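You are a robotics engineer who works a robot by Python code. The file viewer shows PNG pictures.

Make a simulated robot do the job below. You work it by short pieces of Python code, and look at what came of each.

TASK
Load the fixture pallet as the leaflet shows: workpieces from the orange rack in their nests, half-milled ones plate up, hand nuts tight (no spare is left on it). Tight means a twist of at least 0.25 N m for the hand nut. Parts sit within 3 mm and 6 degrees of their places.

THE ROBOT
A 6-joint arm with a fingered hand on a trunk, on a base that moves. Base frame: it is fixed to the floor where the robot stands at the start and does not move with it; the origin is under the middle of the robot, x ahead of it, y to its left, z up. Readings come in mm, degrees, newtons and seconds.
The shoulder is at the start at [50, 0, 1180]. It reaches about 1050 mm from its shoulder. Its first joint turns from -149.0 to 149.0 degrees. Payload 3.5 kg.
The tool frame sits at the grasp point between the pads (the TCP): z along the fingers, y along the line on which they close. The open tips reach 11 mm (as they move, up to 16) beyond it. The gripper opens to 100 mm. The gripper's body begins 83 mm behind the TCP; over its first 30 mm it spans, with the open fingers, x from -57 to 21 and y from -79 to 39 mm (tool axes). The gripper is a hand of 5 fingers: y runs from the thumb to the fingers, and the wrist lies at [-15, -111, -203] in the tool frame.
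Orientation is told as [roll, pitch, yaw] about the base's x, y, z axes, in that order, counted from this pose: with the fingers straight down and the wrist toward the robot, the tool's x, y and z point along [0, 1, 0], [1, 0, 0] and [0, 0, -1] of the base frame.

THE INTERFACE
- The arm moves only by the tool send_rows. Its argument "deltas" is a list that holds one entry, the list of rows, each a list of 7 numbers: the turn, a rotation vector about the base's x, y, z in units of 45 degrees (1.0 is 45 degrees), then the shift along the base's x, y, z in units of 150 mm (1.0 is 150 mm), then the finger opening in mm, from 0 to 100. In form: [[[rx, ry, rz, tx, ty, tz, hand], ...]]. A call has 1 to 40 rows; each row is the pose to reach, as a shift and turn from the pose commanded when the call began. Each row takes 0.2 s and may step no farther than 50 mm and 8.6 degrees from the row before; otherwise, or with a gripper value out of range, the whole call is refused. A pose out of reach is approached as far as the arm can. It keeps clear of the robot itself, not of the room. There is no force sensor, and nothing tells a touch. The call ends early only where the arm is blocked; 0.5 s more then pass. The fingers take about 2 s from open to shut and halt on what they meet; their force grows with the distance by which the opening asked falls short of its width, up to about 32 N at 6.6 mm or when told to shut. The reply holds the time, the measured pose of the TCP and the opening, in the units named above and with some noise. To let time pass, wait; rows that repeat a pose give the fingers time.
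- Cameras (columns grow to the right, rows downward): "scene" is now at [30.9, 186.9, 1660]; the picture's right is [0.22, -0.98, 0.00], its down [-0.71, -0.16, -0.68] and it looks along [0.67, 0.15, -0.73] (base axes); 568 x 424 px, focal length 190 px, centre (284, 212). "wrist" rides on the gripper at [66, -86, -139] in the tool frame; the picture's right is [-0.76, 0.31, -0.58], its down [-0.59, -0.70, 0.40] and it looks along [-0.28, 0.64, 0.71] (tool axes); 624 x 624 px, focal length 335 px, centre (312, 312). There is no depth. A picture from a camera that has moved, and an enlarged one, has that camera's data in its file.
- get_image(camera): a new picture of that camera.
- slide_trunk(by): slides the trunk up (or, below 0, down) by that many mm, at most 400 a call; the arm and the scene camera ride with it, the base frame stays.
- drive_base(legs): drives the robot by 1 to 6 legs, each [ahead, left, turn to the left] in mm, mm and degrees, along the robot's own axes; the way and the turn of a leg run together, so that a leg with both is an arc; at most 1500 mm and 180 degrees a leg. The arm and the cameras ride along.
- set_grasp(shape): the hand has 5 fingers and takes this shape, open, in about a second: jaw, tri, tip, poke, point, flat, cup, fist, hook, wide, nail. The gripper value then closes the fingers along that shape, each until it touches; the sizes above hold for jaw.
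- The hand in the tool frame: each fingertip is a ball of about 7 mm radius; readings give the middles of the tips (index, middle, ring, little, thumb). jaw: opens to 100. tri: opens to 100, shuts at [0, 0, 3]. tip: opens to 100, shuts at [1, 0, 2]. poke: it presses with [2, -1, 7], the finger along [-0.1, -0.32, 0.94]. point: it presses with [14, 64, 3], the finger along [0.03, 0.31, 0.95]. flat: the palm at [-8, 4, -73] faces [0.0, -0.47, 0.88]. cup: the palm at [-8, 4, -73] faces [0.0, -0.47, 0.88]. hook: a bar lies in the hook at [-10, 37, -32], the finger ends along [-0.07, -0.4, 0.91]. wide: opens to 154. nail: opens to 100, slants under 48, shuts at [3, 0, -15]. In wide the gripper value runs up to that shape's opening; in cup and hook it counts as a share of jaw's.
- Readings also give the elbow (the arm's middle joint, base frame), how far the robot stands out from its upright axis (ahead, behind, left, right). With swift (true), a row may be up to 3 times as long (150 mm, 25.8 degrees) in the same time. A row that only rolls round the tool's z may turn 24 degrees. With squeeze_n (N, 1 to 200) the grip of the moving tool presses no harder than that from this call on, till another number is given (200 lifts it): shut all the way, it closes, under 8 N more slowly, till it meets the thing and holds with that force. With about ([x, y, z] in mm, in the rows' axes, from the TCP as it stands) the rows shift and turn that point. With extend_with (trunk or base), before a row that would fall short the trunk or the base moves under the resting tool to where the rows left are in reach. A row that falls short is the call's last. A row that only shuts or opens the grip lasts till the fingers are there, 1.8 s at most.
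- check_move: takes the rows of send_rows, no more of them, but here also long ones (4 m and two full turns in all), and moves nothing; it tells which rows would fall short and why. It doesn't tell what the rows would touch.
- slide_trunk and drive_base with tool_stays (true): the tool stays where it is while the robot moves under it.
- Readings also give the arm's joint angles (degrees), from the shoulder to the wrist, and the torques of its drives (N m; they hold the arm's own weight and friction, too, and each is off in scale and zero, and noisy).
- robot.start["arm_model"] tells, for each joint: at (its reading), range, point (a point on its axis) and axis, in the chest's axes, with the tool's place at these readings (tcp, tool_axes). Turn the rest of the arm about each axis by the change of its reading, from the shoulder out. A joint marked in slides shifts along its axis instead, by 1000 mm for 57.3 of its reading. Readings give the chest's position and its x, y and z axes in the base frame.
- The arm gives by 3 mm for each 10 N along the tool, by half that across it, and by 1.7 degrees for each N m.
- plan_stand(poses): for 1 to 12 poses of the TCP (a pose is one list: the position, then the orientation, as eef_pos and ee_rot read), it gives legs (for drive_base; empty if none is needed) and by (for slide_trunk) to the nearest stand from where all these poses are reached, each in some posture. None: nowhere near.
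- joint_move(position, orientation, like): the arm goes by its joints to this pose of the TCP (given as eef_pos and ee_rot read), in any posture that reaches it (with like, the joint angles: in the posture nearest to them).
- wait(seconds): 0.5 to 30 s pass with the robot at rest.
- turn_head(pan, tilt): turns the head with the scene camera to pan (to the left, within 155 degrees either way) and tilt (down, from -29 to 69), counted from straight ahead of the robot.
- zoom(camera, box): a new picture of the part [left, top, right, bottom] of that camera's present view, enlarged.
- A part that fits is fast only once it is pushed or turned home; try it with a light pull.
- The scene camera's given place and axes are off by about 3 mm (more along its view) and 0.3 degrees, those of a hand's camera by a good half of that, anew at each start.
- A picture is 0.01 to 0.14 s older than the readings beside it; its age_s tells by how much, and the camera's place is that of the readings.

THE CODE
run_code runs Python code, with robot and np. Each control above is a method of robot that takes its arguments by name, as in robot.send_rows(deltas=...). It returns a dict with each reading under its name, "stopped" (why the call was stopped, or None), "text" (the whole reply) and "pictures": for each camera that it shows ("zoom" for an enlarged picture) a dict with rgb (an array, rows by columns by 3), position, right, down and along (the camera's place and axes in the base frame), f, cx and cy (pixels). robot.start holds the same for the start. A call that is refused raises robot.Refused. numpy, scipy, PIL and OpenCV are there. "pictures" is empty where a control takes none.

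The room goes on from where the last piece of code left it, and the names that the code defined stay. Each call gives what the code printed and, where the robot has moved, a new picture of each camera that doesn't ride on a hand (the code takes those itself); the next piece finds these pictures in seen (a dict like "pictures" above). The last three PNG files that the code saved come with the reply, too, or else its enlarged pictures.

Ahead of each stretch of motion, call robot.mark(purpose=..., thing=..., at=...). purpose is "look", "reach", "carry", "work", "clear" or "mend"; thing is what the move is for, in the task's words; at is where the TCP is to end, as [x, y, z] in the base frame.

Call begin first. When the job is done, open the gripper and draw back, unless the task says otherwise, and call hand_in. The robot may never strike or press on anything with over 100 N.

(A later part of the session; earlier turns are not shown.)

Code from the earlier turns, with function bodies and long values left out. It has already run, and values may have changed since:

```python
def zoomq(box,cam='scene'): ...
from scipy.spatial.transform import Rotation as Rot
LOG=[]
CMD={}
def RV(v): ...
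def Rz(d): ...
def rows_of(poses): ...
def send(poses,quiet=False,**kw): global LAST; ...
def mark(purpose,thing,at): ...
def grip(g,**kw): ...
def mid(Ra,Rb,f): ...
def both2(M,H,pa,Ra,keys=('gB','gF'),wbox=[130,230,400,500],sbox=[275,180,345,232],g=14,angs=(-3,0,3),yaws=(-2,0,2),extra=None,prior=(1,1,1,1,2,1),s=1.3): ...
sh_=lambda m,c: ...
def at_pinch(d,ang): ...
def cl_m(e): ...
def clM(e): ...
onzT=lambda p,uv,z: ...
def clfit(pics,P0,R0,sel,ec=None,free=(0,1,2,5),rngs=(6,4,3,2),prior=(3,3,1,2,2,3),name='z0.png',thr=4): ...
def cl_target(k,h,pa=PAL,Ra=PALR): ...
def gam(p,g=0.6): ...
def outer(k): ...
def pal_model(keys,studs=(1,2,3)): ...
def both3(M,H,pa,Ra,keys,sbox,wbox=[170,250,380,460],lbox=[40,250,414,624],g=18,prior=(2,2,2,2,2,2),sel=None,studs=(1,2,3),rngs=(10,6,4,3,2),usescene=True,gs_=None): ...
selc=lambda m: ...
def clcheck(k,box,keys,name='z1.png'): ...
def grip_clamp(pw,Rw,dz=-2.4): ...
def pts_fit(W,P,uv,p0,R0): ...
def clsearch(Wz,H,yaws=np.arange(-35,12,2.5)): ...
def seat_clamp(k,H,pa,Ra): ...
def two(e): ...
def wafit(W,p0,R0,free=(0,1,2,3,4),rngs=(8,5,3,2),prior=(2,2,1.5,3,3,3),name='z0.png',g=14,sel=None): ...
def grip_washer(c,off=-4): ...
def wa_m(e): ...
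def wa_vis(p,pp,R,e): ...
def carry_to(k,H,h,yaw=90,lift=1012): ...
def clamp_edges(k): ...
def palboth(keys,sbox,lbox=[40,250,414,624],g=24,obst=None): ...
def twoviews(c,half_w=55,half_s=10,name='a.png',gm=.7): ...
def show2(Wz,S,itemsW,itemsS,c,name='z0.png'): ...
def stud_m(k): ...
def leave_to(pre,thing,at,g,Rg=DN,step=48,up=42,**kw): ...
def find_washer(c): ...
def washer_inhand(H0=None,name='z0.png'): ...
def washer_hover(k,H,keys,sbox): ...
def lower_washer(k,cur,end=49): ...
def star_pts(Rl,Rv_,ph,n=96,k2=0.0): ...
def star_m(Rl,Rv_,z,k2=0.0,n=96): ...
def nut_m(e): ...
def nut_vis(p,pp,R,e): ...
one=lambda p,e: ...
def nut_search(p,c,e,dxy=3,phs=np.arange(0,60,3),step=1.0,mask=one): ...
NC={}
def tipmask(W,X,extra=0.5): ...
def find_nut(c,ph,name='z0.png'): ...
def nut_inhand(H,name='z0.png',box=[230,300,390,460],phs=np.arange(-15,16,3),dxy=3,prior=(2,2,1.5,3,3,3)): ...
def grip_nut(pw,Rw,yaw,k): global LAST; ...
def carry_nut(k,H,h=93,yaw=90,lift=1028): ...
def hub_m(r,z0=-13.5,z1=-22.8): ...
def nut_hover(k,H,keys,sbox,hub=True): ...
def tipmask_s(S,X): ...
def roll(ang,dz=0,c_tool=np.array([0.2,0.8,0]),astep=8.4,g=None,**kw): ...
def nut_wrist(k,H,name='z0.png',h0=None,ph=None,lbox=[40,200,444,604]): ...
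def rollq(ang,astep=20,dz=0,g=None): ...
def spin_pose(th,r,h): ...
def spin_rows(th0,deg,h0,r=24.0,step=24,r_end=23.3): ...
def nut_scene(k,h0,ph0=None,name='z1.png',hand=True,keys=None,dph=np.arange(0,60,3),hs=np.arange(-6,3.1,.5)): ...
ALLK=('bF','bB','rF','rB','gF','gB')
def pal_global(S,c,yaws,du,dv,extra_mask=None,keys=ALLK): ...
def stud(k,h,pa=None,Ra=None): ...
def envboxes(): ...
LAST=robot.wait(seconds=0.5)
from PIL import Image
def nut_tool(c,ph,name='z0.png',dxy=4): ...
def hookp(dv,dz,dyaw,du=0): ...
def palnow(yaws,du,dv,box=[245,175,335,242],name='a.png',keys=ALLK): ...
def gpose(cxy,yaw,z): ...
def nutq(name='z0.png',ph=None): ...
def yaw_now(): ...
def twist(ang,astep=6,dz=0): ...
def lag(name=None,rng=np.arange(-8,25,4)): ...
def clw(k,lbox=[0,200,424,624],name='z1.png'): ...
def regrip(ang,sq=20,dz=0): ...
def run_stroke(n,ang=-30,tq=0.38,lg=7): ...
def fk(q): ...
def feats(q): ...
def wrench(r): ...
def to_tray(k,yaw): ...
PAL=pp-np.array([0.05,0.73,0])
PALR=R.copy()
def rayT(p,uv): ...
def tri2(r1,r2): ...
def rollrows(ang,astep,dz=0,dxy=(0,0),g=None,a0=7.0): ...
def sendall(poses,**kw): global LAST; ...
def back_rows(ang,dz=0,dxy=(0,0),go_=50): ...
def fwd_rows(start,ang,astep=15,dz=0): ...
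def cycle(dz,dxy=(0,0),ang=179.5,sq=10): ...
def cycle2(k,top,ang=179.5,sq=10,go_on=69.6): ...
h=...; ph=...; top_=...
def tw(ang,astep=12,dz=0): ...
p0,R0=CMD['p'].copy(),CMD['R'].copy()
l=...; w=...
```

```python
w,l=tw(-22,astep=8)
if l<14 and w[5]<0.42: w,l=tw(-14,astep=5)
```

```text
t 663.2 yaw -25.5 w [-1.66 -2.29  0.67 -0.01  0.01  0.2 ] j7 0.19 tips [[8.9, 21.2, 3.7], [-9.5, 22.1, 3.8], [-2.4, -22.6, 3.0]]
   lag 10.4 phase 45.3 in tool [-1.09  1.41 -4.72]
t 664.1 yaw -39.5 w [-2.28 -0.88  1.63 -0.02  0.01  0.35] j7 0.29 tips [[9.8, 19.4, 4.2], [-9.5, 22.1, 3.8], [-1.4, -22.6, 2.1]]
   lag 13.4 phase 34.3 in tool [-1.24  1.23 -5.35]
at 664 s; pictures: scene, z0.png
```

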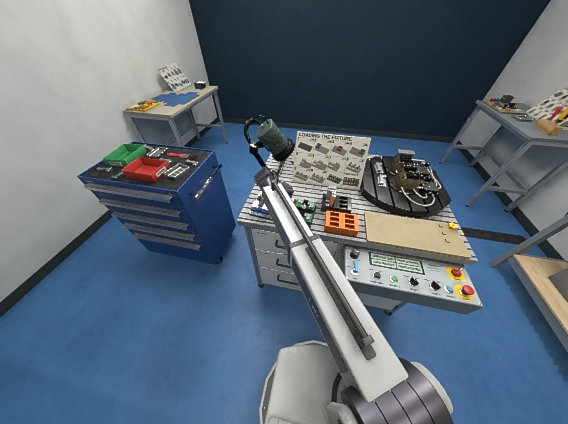

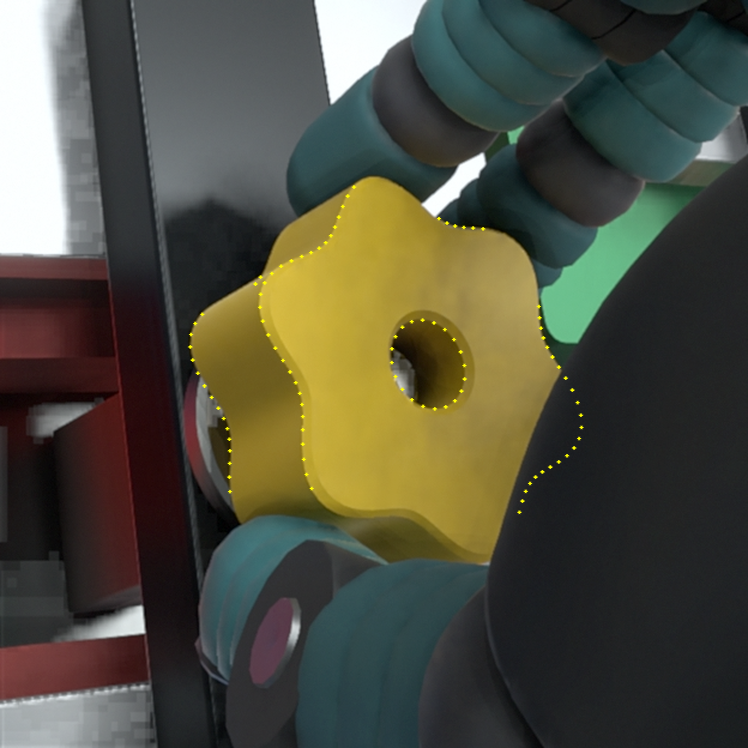

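```python
w,l=tw(-9,astep=3)
```

```text
t 665.1 yaw -48.5 w [-4.89 -1.2   1.81 -0.02  0.    0.46] j7 0.28 tips [[9.8, 19.4, 4.2], [-8.0, 21.0, 4.6], [-1.4, -22.9, 3.0]]
   lag 15.8 phase 28.1 in tool [-0.87  1.43 -5.25]
at 665 s; pictures: scene, z0.png
```

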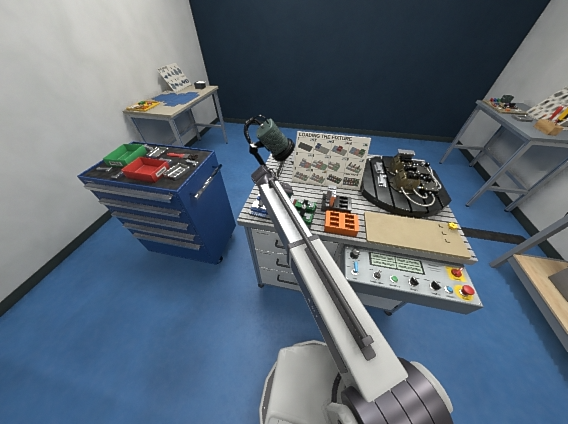

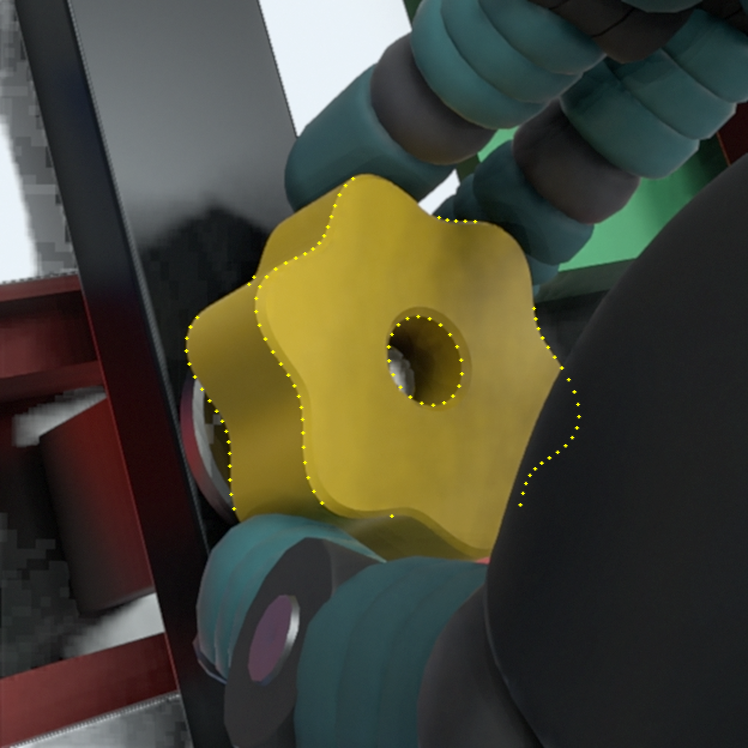

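```python
w,l=tw(-6,astep=2)
```

```text
t 666.1 yaw -54.5 w [-4.07 -0.22  0.33 -0.01  0.    0.45] j7 0.31 tips [[9.8, 19.4, 4.2], [-8.0, 21.0, 4.6], [-0.3, -22.6, 2.6]]
   lag 16.8 phase 23.4 in tool [-1.04  1.43 -5.08]
at 666 s; pictures: scene, z0.png
```

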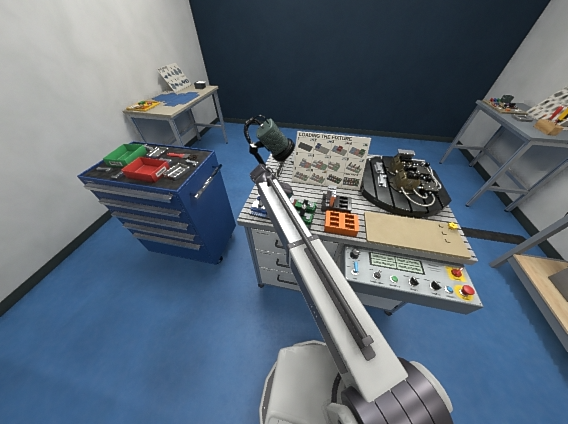

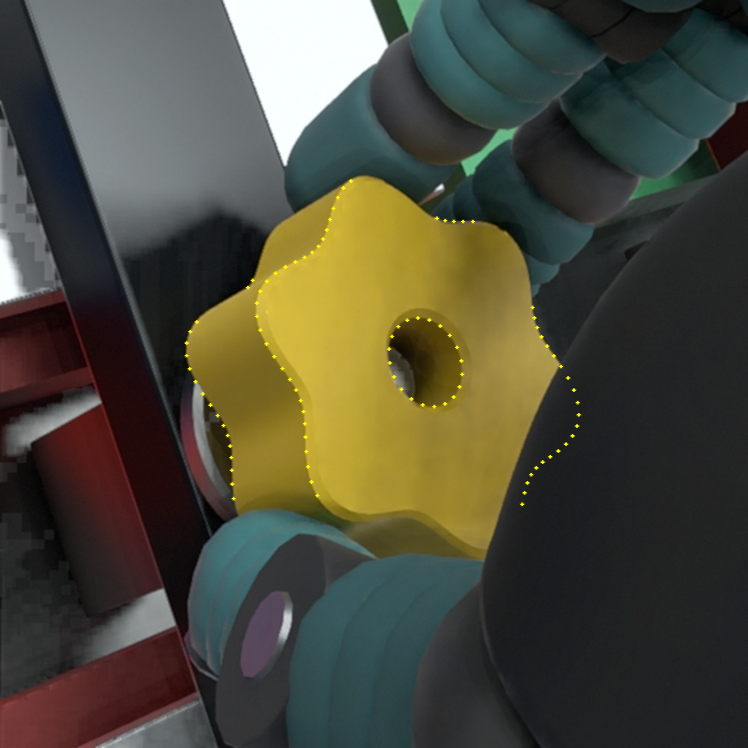

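```python
clw(2,name='z1.png')
p0,R0=CMD['p'].copy(),CMD['R'].copy()
mark('clear','hand nut',p0+[0,0,32])
sendall([(p0,R0,50)],squeeze_n=12); print(LAST['fingertips']); lag(rng=np.arange(0,33,4))
if min(LAST['fingertips'][0][1],LAST['fingertips'][1][1],-LAST['fingertips'][4][1])>28:
    send([(p0+[0,0,8],R0,50),(p0+[0,0,22],R0,50),(p0+[6,-2,33],R0,50)])
    to_tray('n3',-34.6)
    Wz,pw,Rw=find_nut(NC['n3'][0]+[0,0,0.8],NC['n3'][1])
```

```text
pal [ 1.03 -0.4  -0.67] yaw 0.17 clamp 2 [0.83 1.49 0.  ] yaw 0.8 n 42
[[8.2, 31.5, 3.7], [-8.3, 31.9, 4.2], [-22.6, -15.8, -41.1], [-34.0, -15.9, -48.9], [-0.5, -32.7, 2.8]]
   lag 18.2 phase 24.0 in tool [ 0.32  1.89 -4.74]
at [  -1.34   14.88 1010.9 ] err [-1.14  1.99 -0.47] rot err [ 0.08 -0.16  0.17] gap 51.7 q [-34.9, 92.6, 0.0, 15.5, -37.5, -91.6, 87.3] tq [0.33, 20.67, 1.79, 1.82, -0.77, -0.28, 0.03] t 668.8
[array([699.,  93.,  89.]), array([581.,  94.,  76.]), array([592.,  92.,  59.]), array([747.,  91.,  54.]), array([774.,  89.,  53.])]
(20, 'every row is in reach')
at [835.41  58.57 968.99] miss [1.49 0.84 0.35] rot miss [-0.18  0.   -0.36] gap 46.8 q [34.3, 89.4, 0.0, 16.9, -0.5, -52.4, 0.6] t 673.7
[[9.4, 31.4, 3.9], [-8.8, 30.1, 4.4], [-24.1, -17.1, -40.5], [-33.0, -16.0, -48.1], [-0.1, -31.7, 2.6]]
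fit [835.05  59.61 935.87] rot [0.   0.   0.17] extra [] inl 130/212 med 0.31
at 674 s; pictures: scene, z1.png, z0.png
```

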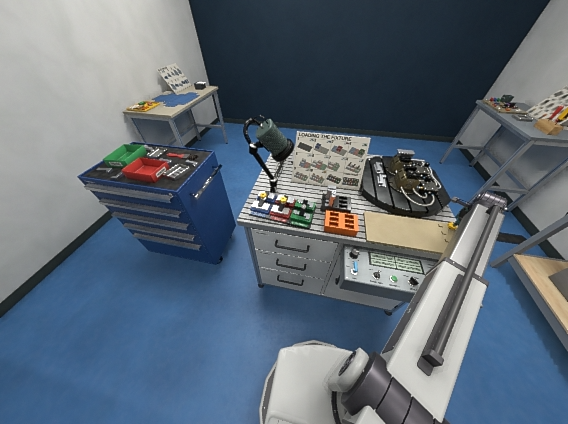

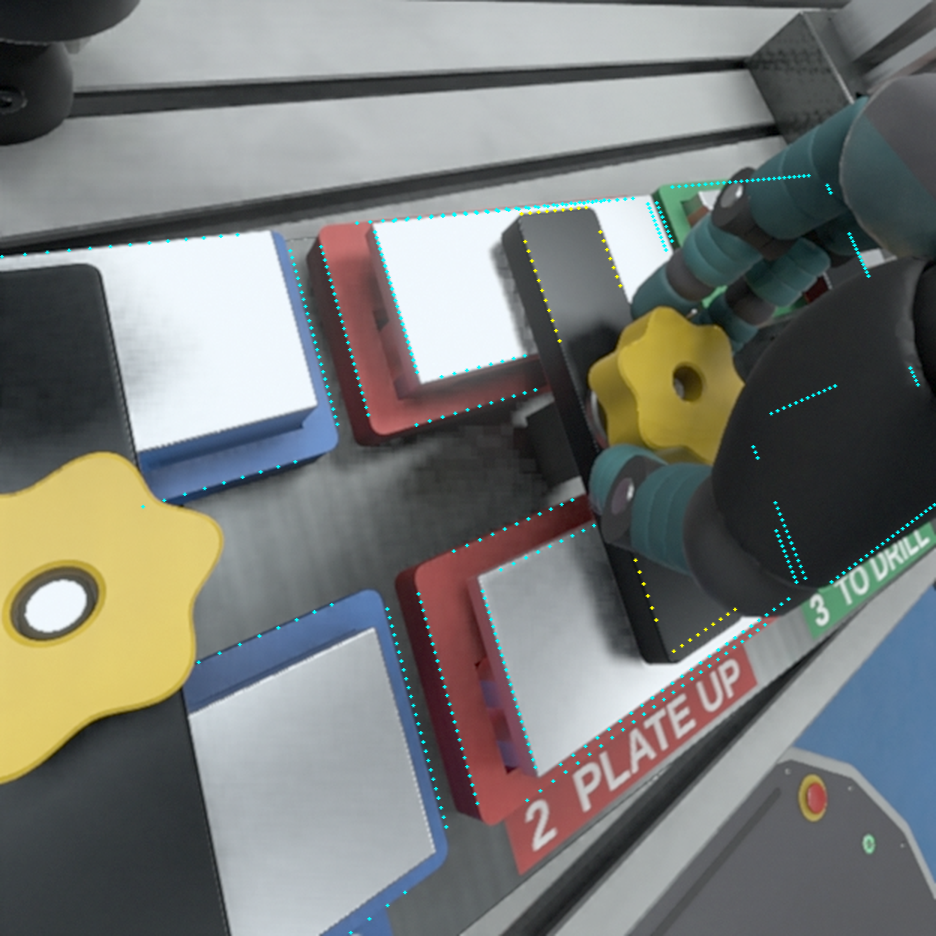

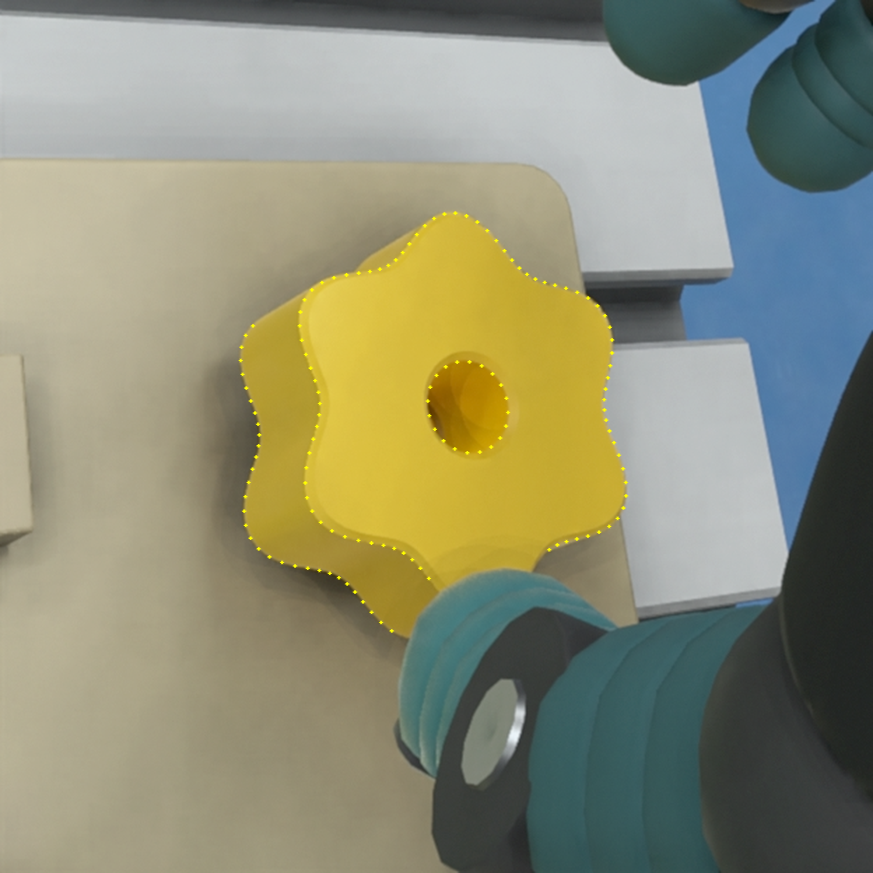

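```python
S=gam(zoomq([243,178,323,238]),.8); pp,R,pe=pal_global(S,PAL,[-5.2],[0],[0.7]); Image.fromarray(S['rgb']).resize((1420,1060),Image.LANCZOS).save('a.png')
clcheck(2,[258,184,308,221],ALLK,name='t.png'); nut_scene(1,68.2,hand=False,name=None); nut_scene(2,68.2,hand=False,name=None)
Wz,H,v=grip_nut(pw,Rw,-34.5,3); print(H[0],Rot.from_matrix(H[1]).as_euler('ZYX',degrees=True))
```

```text
fit [ -6.03  18.69 915.2 ] rot [ 0.    0.   -0.07] extra [] inl 554/800 med 0.30
pallet [ -6.03  18.69 915.2 ] -5.271797177119256
clamp 2 [ 0.37 -0.34  0.  ] [ 0.    0.   -0.87]
nut 1 du -0.46 top 68.48 phase 0.0 score 50 n 106 pal n 287 [0.01 0.84 0.  ]
nut 2 du -0.11 top 68.40 phase 24.2 score 50 n 108 pal n 394 [0.05 0.81 0.  ]
at [833.75  60.19 934.34] miss [-0.85  1.23  1.08] rot miss [-0.12 -0.01  0.04] gap 46.8 q [34.3, 86.8, 0.0, 17.0, -0.1, -49.8, 0.1] t 674.9
[0.09, 21.57, 2.05, -1.8, 0.07, 0.53, 0.12] [-0.07, 21.49, 1.74, -0.52, -0.07, 0.58, 0.07] [[9.4, 31.4, 3.9], [-8.8, 30.1, 4.4], [-24.1, -17.1, -40.5], [-33.0, -16.0, -48.1], [-0.1, -31.7, 2.6]]
grip gap 31.1 tips [[8.6, 21.4, 4.0], [-9.2, 22.8, 3.7], [-22.8, -18.4, -48.5], [-31.5, -17.9, -56.7], [0.7, -24.3, 2.1]] at [833.64  60.17 934.22] t 676.6
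30.6 [[8.6, 21.4, 4.0], [-9.1, 21.7, 3.8], [-22.9, -20.7, -54.0], [-31.6, -17.3, -61.4], [1.4, -24.1, 2.4]]
at [823.86  58.89 966.08] miss [-0.73 -0.06  0.81] rot miss [-0.15 -0.03 -0.05] gap 30.6 q [33.6, 89.2, 0.0, 16.5, -0.6, -52.2, 0.8] t 679.0
[[8.6, 21.4, 4.0], [-9.1, 21.7, 3.8], [-22.9, -20.7, -54.0], [-31.6, -17.3, -61.4], [1.4, -24.1, 2.4]]
H [-1.11  2.02 -1.74] tips [array([11.7, 18.3, -5.6]), array([21. ,  3.2, -5.5]), array([-23.7, -11.1,  -4.2])] ZYX [24.81  0.05 -0.47]
[-1.11  2.02 -1.74] [120.64  -0.02 179.68]
at 679 s; pictures: scene, a.png, t.png, z0.png
```

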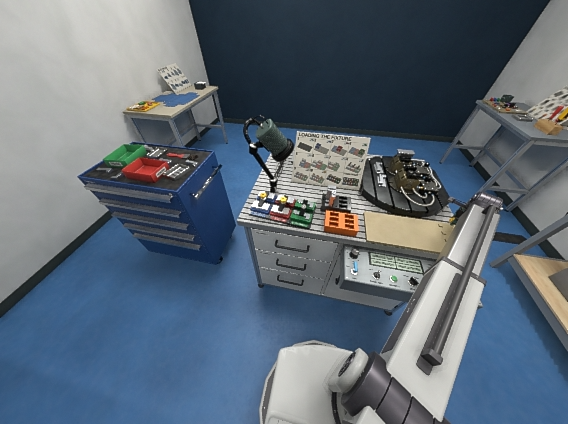

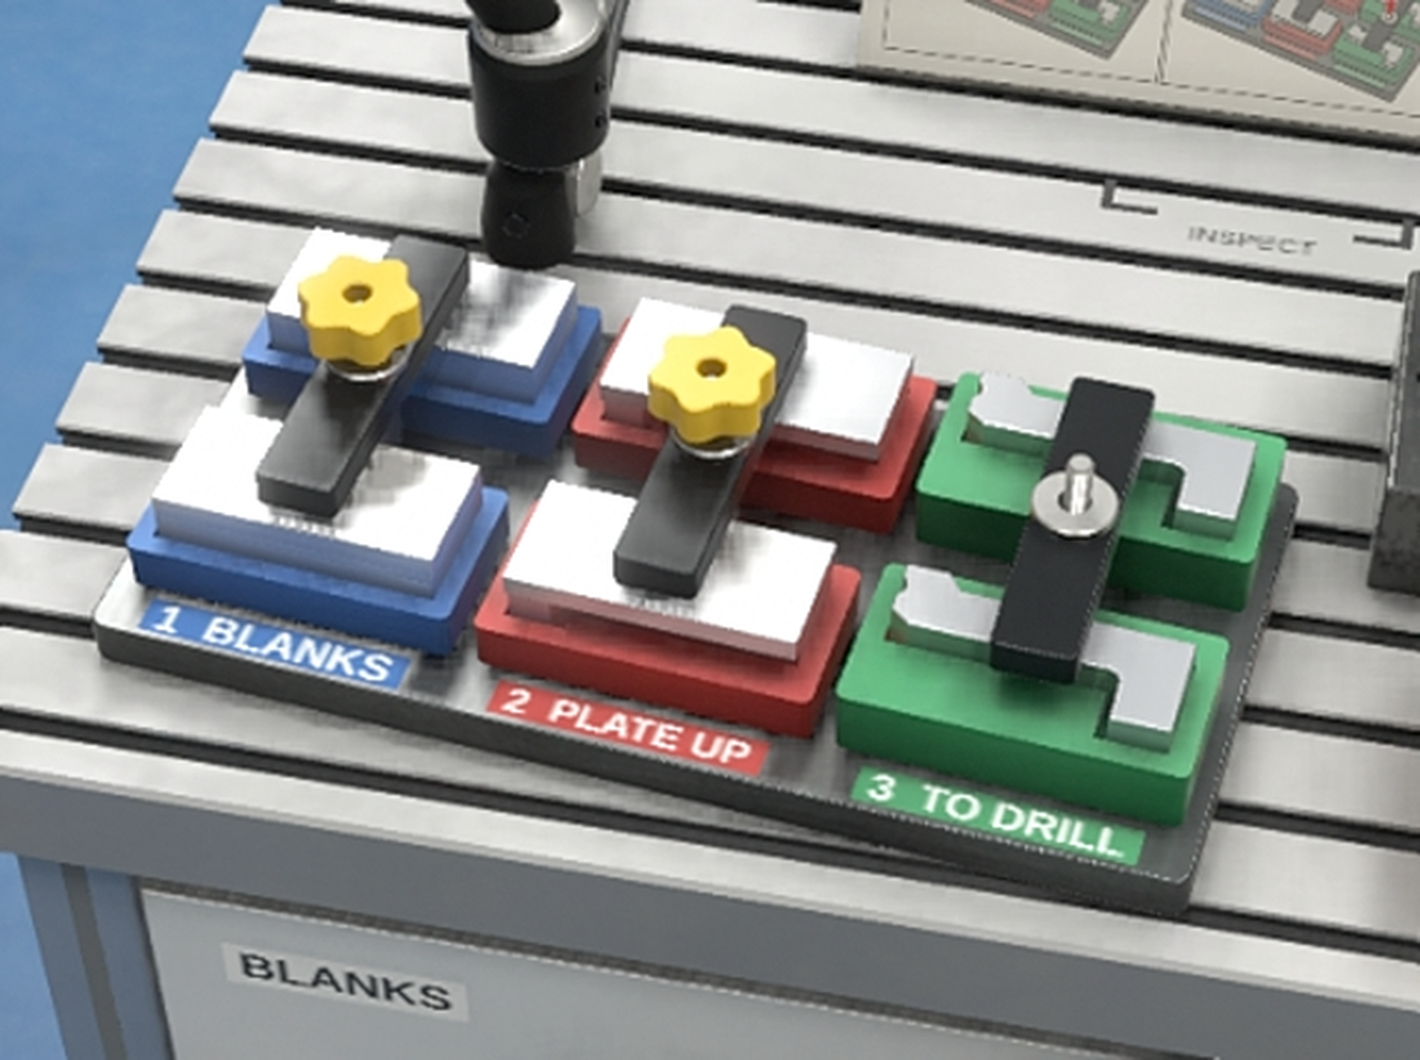

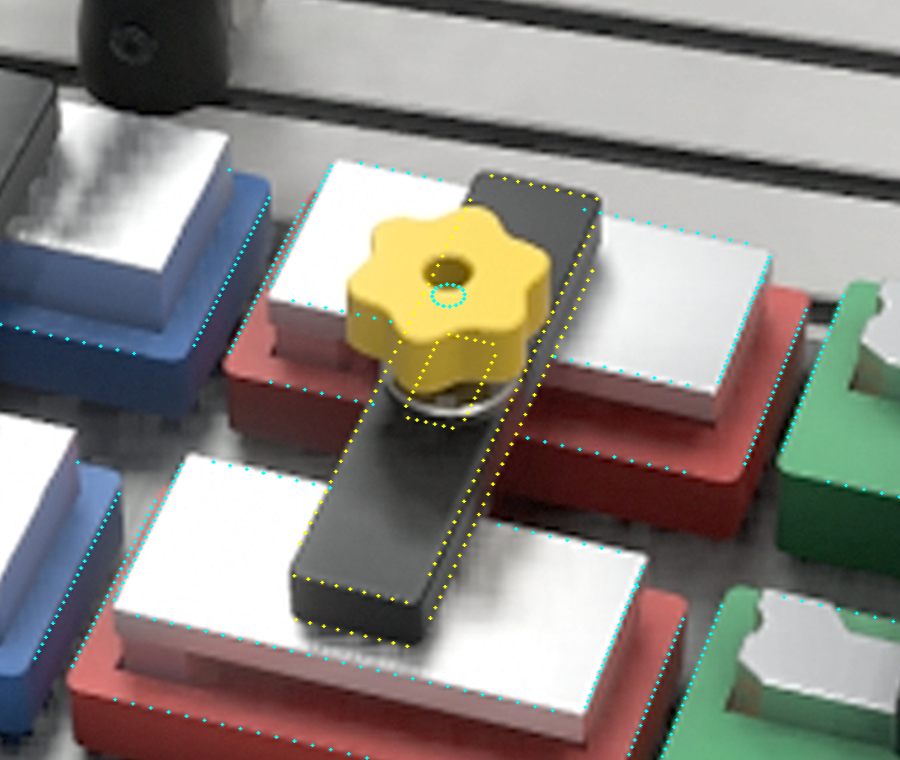

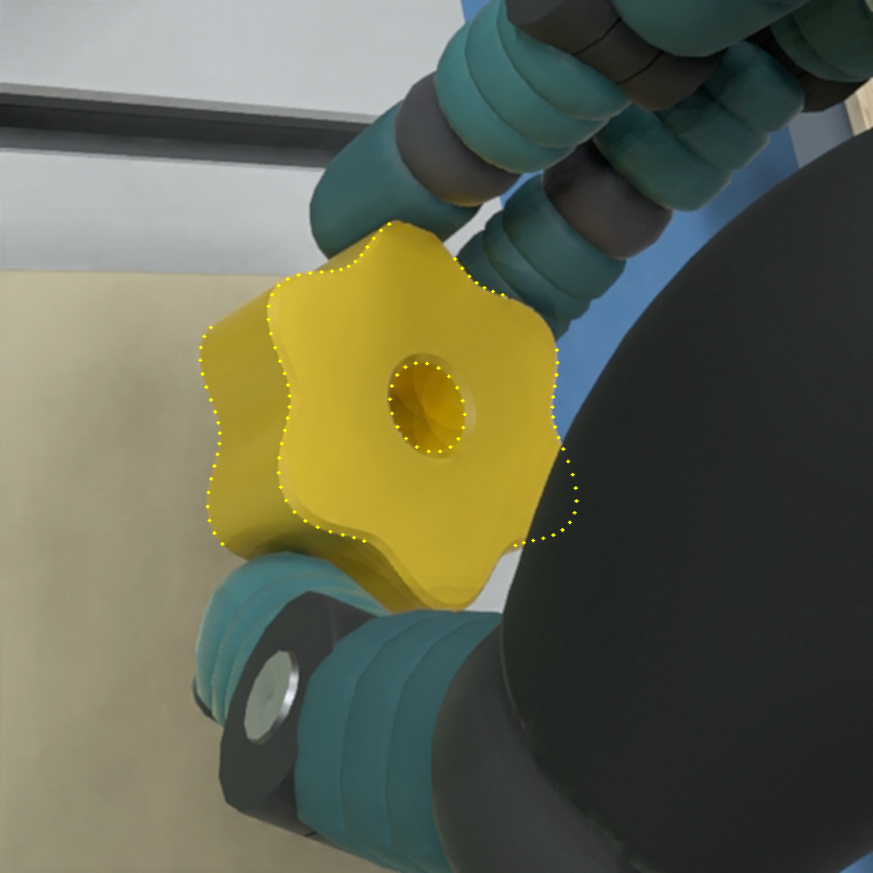

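```python
carry_nut(3,H,h=91.5,yaw=92)
K3=('rF','rB','gF','gB')
H,pa,Ra,cur,curR=nut_hover(3,H,K3,[272,178,332,223]); print(H[0])
```

```text
[array([738.,  91.,  54.]), array([590.,  93.,  63.]), array([602.,  95.,  76.]), array([696.,  93.,  87.]), array([715.,  92.,  87.])]
(21, 'every row is in reach')
at [ 105.42    7.3  1004.6 ] miss [-1.96  0.64 -0.35] rot miss [0.39 0.31 0.08] gap 28.1 q [-10.3, 92.1, 0.0, 13.5, 37.1, -86.6, -82.6] t 683.6
[[8.6, 21.4, 4.0], [-9.4, 21.8, 2.2], [-23.3, -20.1, -54.3], [-31.6, -17.3, -61.4], [-1.4, -23.5, 3.3]]
pal [-0.85 -0.74 -0.1 ] [ 0.04 -0.48 -0.04] scene [-0.11  0.59  0.  ]
H [-1.57  1.46 -1.69] tips [array([12.1, 18.8, -5.8]), array([21.4,  3.3, -4.6]), array([-21.9, -12.1,  -4.4])] ZYX [152.43  -2.54  -1.26]
wrist only [111.82   2.    90.28] along ray 0.20000000000000373 both [111.66   2.08  90.02] ZYX [157.71  -2.93  -1.19] axis [ 0.04 -0.04  1.  ] bottom [110.76   2.96  67.25]
[-1.67  1.61 -1.43]
at 684 s; pictures: scene, z0.png
```

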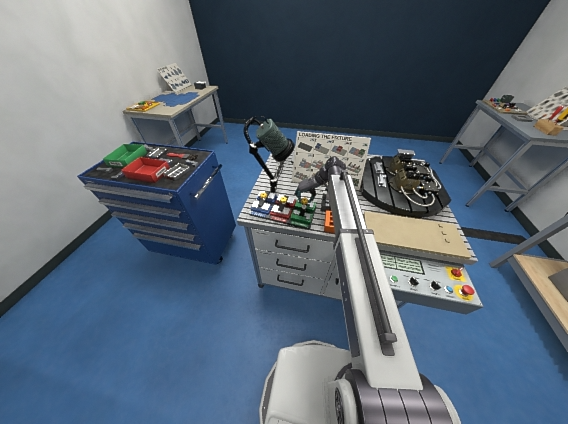

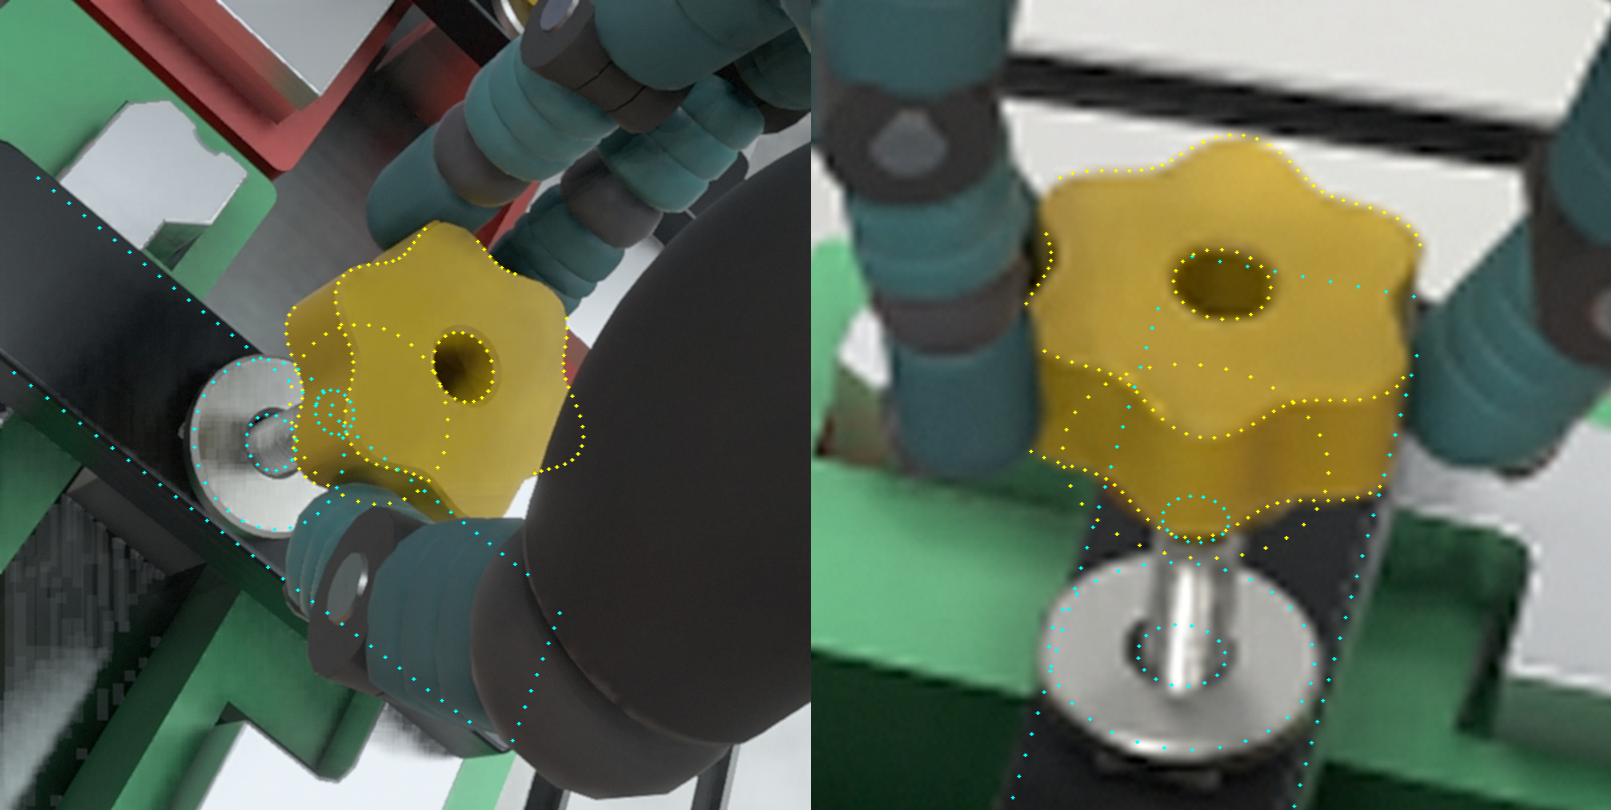

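```python
p0=CMD['p'].copy(); R0=CMD['R'].copy(); Rv3=R0.copy()
ax=PALR@curR[:,2]; cr=np.cross(ax,[0,0,1.]); Q=RV(cr*0.85)
nb=p0+R0@H[0]-ax*22.8   # nut bottom in command coordinates
bot=cur-curR[:,2]*22.8; d=PALR@(np.array([111.8,0,64.6])-bot)
p1=nb+d+Q@(p0-nb); print(d,p1-p0,np.degrees(cr))
send([(p0+(p1-p0)*.6,mid(R0,Q@R0,.6),0),(p1,Q@R0,0)])
H,pa,Ra,cur,curR=nut_hover(3,H,K3,[272,178,332,223]); print(H[0],LAST['fingertips'])
```

```text
[ 0.77 -3.05 -2.65] [ 0.12 -2.28 -2.51] [-2.41 -2.05  0.  ]
at [ 106.44    5.35 1002.44] err [-1.44  3.74  0.68] rot err [ 0.26  0.08 -0.09] gap 28.6 q [-10.5, 92.2, 0.0, 13.8, 35.7, -88.3, -81.1] tq [0.37, 19.2, 1.63, 1.13, 0.8, -0.26, -0.03] t 685.0
pal [-1.82 -0.2  -0.6 ] [ 0.02 -0.62 -0.02] scene [-0.09  0.68  0.  ]
H [-1.12  1.27 -1.8 ] tips [array([12.1, 18.8, -5.9]), array([21.7,  3.5, -4.7]), array([-22.1, -11.9,  -4. ])] ZYX [151.26  -0.11  -0.58]
wrist only [114.41  -0.71  88.35] along ray 0.4000000000000039 both [114.11  -0.58  87.86] ZYX [156.58  -0.7   -0.42] axis [ 0.01 -0.01  1.  ] bottom [113.92  -0.32  65.06]
[-1.3   1.56 -1.32] [[8.6, 21.4, 4.0], [-9.4, 21.8, 2.2], [-23.3, -20.1, -54.3], [-31.6, -17.3, -61.4], [-0.1, -23.7, 2.8]]
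at 685 s; pictures: scene, z0.png
```

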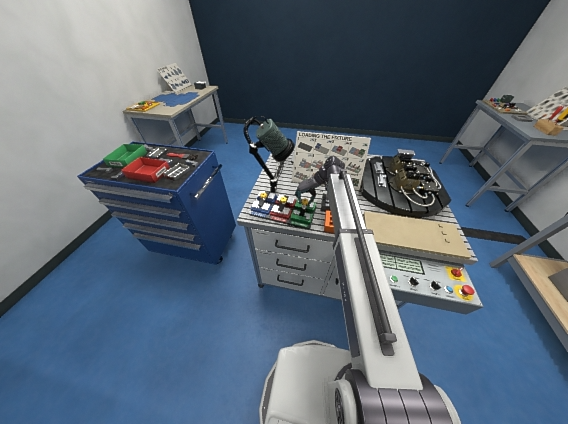

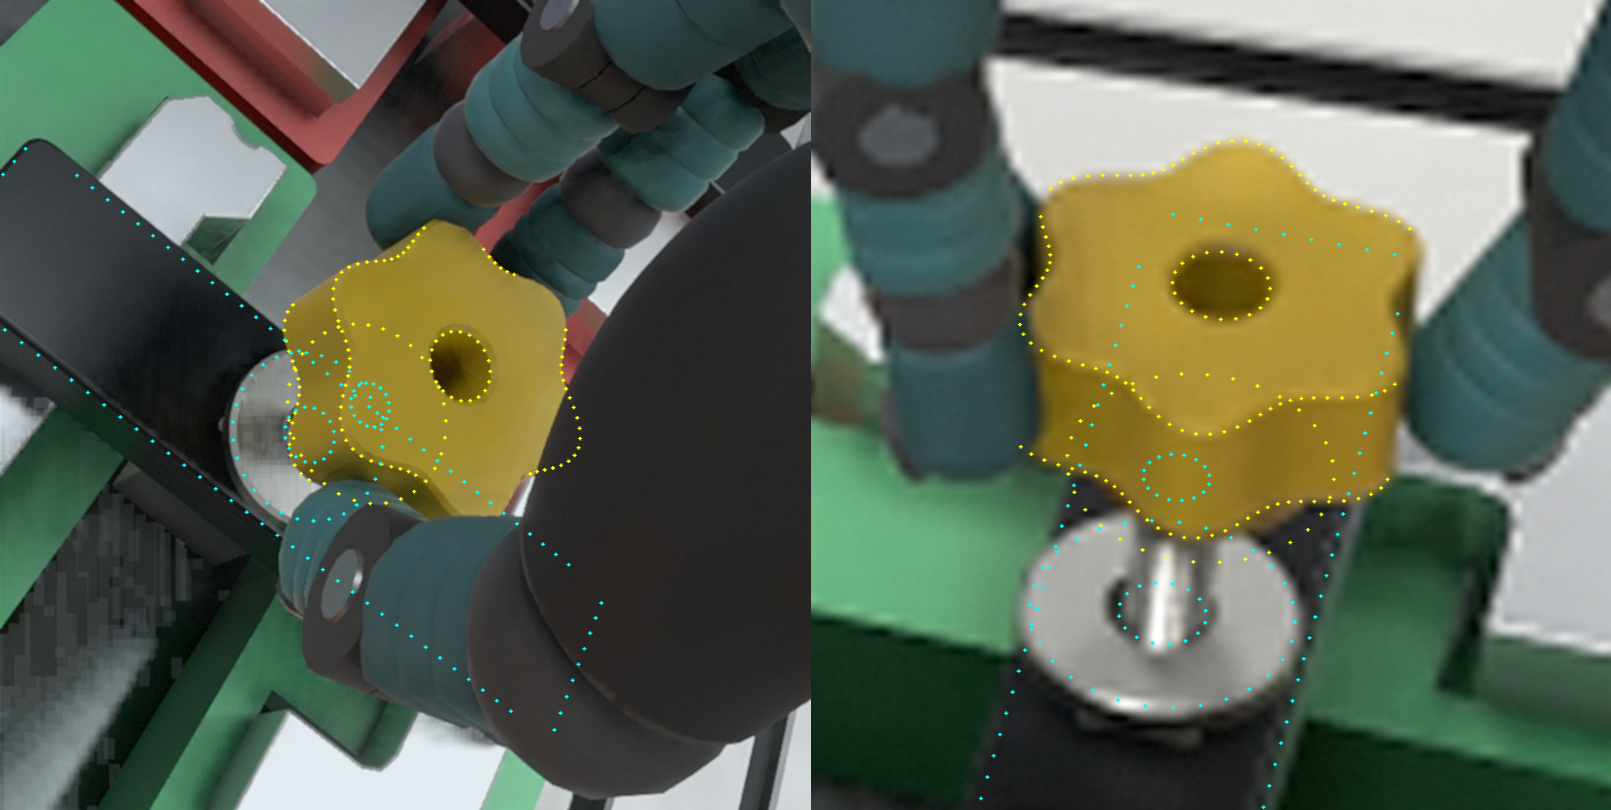

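```python
p0=CMD['p'].copy(); R0=CMD['R'].copy(); d=PALR@np.array([-2.1,0.3,-1.3])
send([(p0+d,R0,0)])
H,pa,Ra,cur,curR=nut_hover(3,H,K3,[272,178,332,223]); print(H[0],LAST['fingertips'])
```

```text
at [ 105.6     4.99 1002.64] err [-0.21  2.89  2.19] rot err [ 0.23  0.11 -0.07] gap 28.6 q [-10.6, 92.1, 0.0, 13.8, 35.7, -88.1, -81.1] tq [0.56, 19.64, 1.47, 1.38, 0.85, -0.19, -0.02] t 685.7
pal [-0.98 -0.87  0.52] [ 0.03 -0.58  0.01] scene [-0.13  0.72  0.  ]
H [-1.09  1.24 -1.86] tips [array([12.1, 18.8, -5.9]), array([21.7,  3.5, -4.8]), array([-22.1, -11.9,  -4.1])] ZYX [151.27  -0.08  -0.63]
wrist only [112.69  -0.63  87.59] along ray 1.2000000000000046 both [112.26  -0.45  86.93] ZYX [156.58  -0.7   -0.51] axis [ 0.01 -0.01  1.  ] bottom [112.09  -0.16  64.13]
[-1.35  1.64 -1.21] [[8.6, 21.4, 4.0], [-9.4, 21.8, 2.2], [-23.3, -20.1, -54.3], [-31.6, -17.3, -61.4], [-0.1, -23.7, 2.8]]
at 686 s; pictures: scene, z0.png
```

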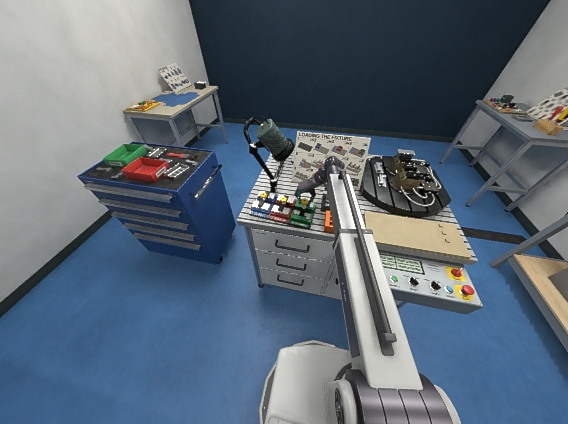

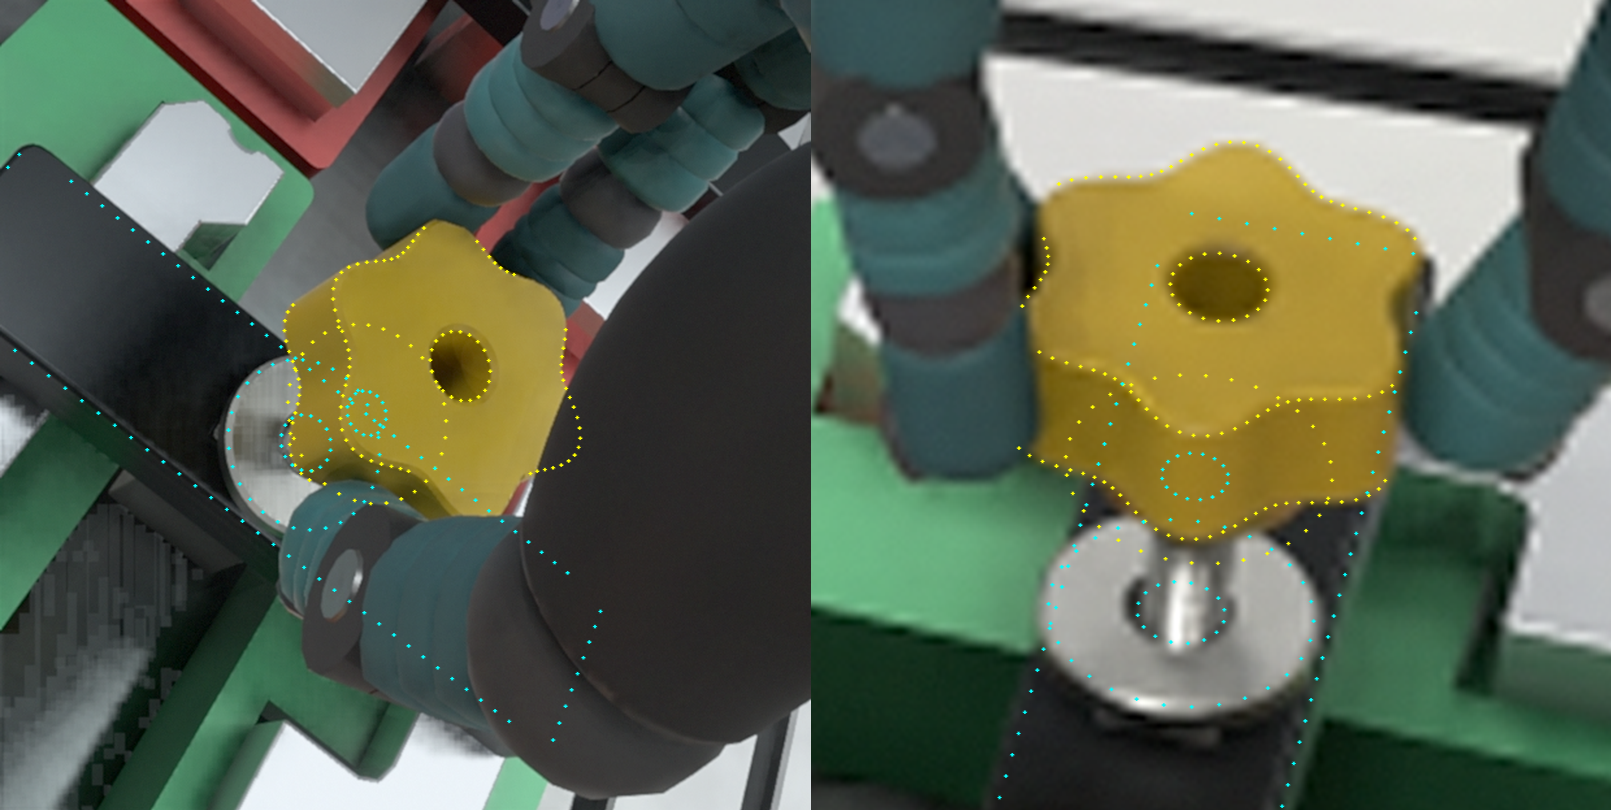

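```python
p0=CMD['p'].copy(); R0=CMD['R'].copy(); d=PALR@np.array([-0.3,0.1,0])
r=send([(p0+d+[0,0,-2],R0,0),(p0+d+[0,0,-4.5],R0,0),(p0+d+[0,0,-7.5],R0,0)]); w=wrench(r)[0]; print(w,r['fingertips'])
if w[2]<4:
    r=send([(p0+d+[0,0,-11],R0,0),(p0+d+[0,0,-14],R0,0),(p0+d+[0,0,-15.6],R0,0)]); print(wrench(r)[0],r['fingertips'])
nut_scene(3,74); lag('z0.png')
```

```text
at [105.89   5.79 994.54] err [0.36 3.57 1.58] rot err [ 0.3   0.05 -0.09] gap 31.0 q [-10.7, 91.5, 0.0, 13.8, 35.7, -87.6, -81.4] tq [0.06, 19.11, 1.64, -0.48, 0.88, -0.41, 0.18] t 686.6
[ 1.26 -0.26 -0.16 -0.01 -0.    0.08] [[8.6, 21.4, 4.0], [-8.9, 22.5, 3.5], [-23.3, -20.1, -54.3], [-31.6, -17.3, -61.4], [-0.1, -23.7, 2.8]]
at [104.93   6.5  986.37] err [-0.6   4.28  1.52] rot err [ 0.38  0.23 -0.14] gap 31.3 q [-10.7, 90.9, 0.0, 13.8, 35.8, -87.1, -81.7] tq [-0.38, 18.21, 1.53, -2.9, 0.78, -1.05, 0.22] t 687.4
[ 3.68 -0.52  0.78 -0.    0.    0.03] [[8.9, 20.6, 3.6], [-8.9, 22.5, 3.5], [-23.3, -20.1, -54.3], [-31.6, -17.3, -61.4], [-1.5, -24.3, 3.8]]
nut 3 du 0.30 top 73.42 phase 32.2 score 49 n 142 pal n 315 [-0.04  0.86  0.  ]
   lag 0.3 phase 32.3 in tool [-1.61  0.62 -3.  ]
at 687 s; pictures: scene, z1.png, z0.png
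```

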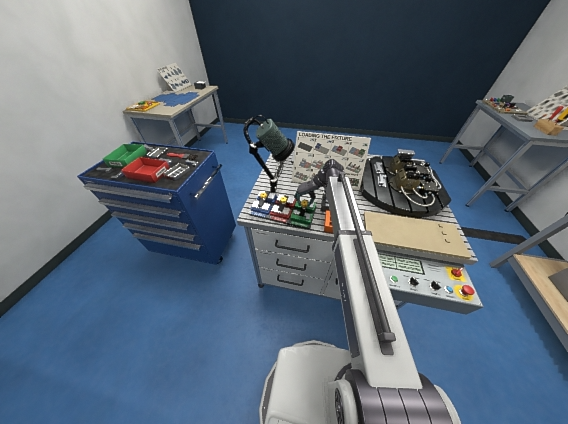

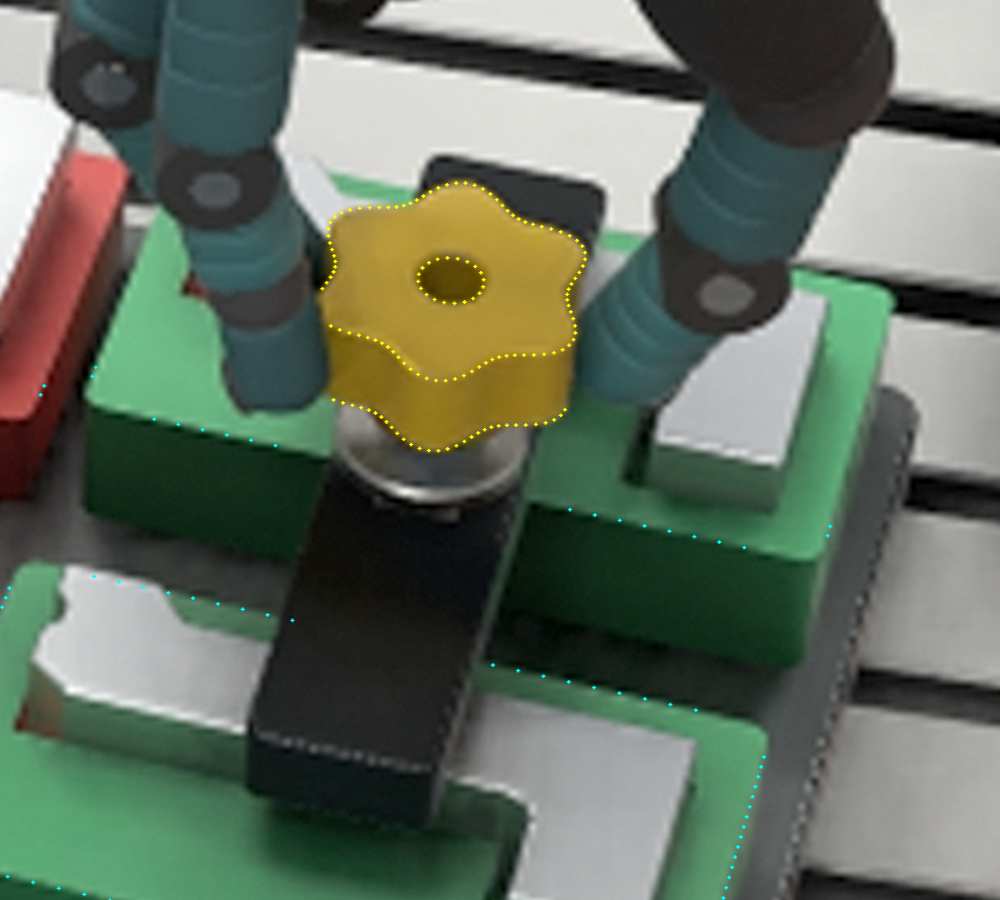

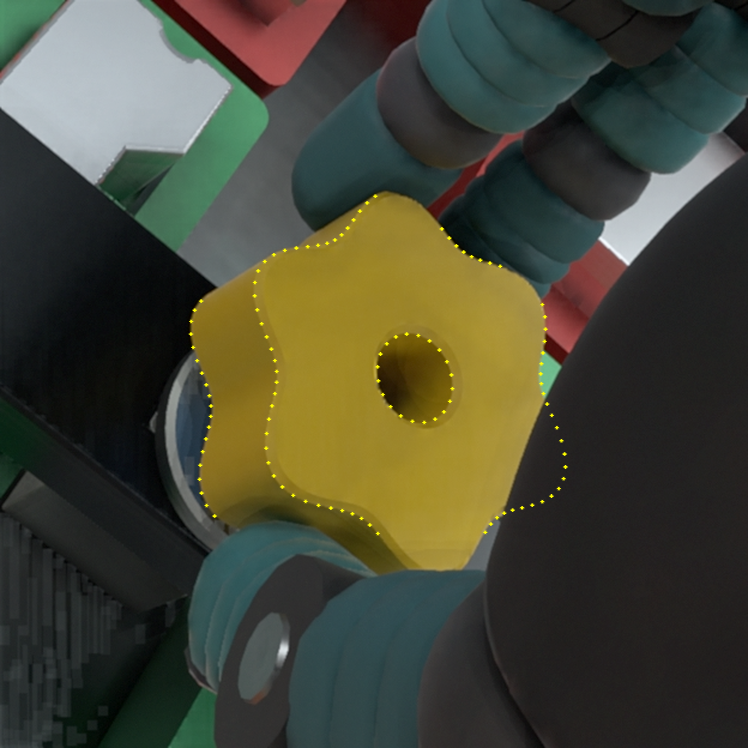

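```python
p0=CMD['p'].copy(); R0=CMD['R'].copy(); c3=np.array([105.1,5.1]); ct=np.array([-1.2,0.8,-3.0]); zc=(p0+R0@ct)[2]-0.9
n=23; w_=np.ones(n); w_[0]=0.3; w_[1]=0.8; w_[-1]=0.6; ts=np.cumsum(w_)/w_.sum(); ps=[]
for t in ts:
    R=Rz(-179.5*t)@R0; ps.append((np.array([c3[0],c3[1],zc-0.4*t])-R@ct,R,0))
print(ps[0][0]-p0,robot.check_move(deltas=[rows_of(ps)])['text'])
mark('work','hand nut',ps[-1][0])
r=sendall(ps); print(r['joint angles'],r['fingertips'],wrench(r)[0],LOG[-1][1]-CMD['p']); lag('z0.png')
p0=CMD['p'].copy(); R0=CMD['R'].copy()
r=send([(p0+[0,0,2.4],R0,0),(p0+[0,0,4.6],R0,0)]); print(wrench(r)[0],r['fingertips']); lag('z0.png')
nut_wrist(3,None,h0=73,name='z1.png',lbox=[0,200,424,624])
```

```text
[ 0.44  1.57 -0.91] every row is in reach
fingertips at the last pose, as now bent (base frame): [[805.0, -203.0, 980.0], [789.0, -212.0, 981.0], [759.0, -182.0, 1039.0], [751.0, -188.0, 1046.0], [778.0, -167.0, 982.0]]
[-27.7, 90.8, 0.0, 15.3, -34.0, -103.6, 111.0] [[8.4, 21.8, 4.1], [-10.2, 23.3, 4.1], [-23.3, -20.1, -54.3], [-31.6, -17.3, -61.4], [0.2, -23.3, 3.4]] [-0.02 -3.86  4.43  0.01  0.01  0.03] [0.99 2.83 2.44]
   lag 0.1 phase 32.8 in tool [-1.62  2.08 -3.33]
at [103.76   9.01 986.8 ] err [-0.4   2.65 -1.36] rot err [-0.22 -0.28 -0.01] gap 29.7 q [-27.7, 90.9, 0.0, 15.3, -33.9, -103.7, 110.8] tq [-1.28, 24.19, 1.92, 1.95, -0.56, -0.4, 0.12] t 693.0
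[ 0.09 -2.36 -3.63  0.01 -0.01  0.06] [[8.4, 21.8, 4.1], [-10.2, 23.3, 4.1], [-23.3, -20.1, -54.3], [-31.6, -17.3, -61.4], [0.2, -23.3, 3.4]]
   lag 0.1 phase 32.8 in tool [-1.62  2.06 -2.19]
wrist: nut 3 [-0.09  0.98 73.49] phase 32.8 pal [ 0.35 -0.91  0.75] tcp rel stud [-2.42  2.23 71.31]
at 693 s; pictures: scene, z0.png, z1.png
```

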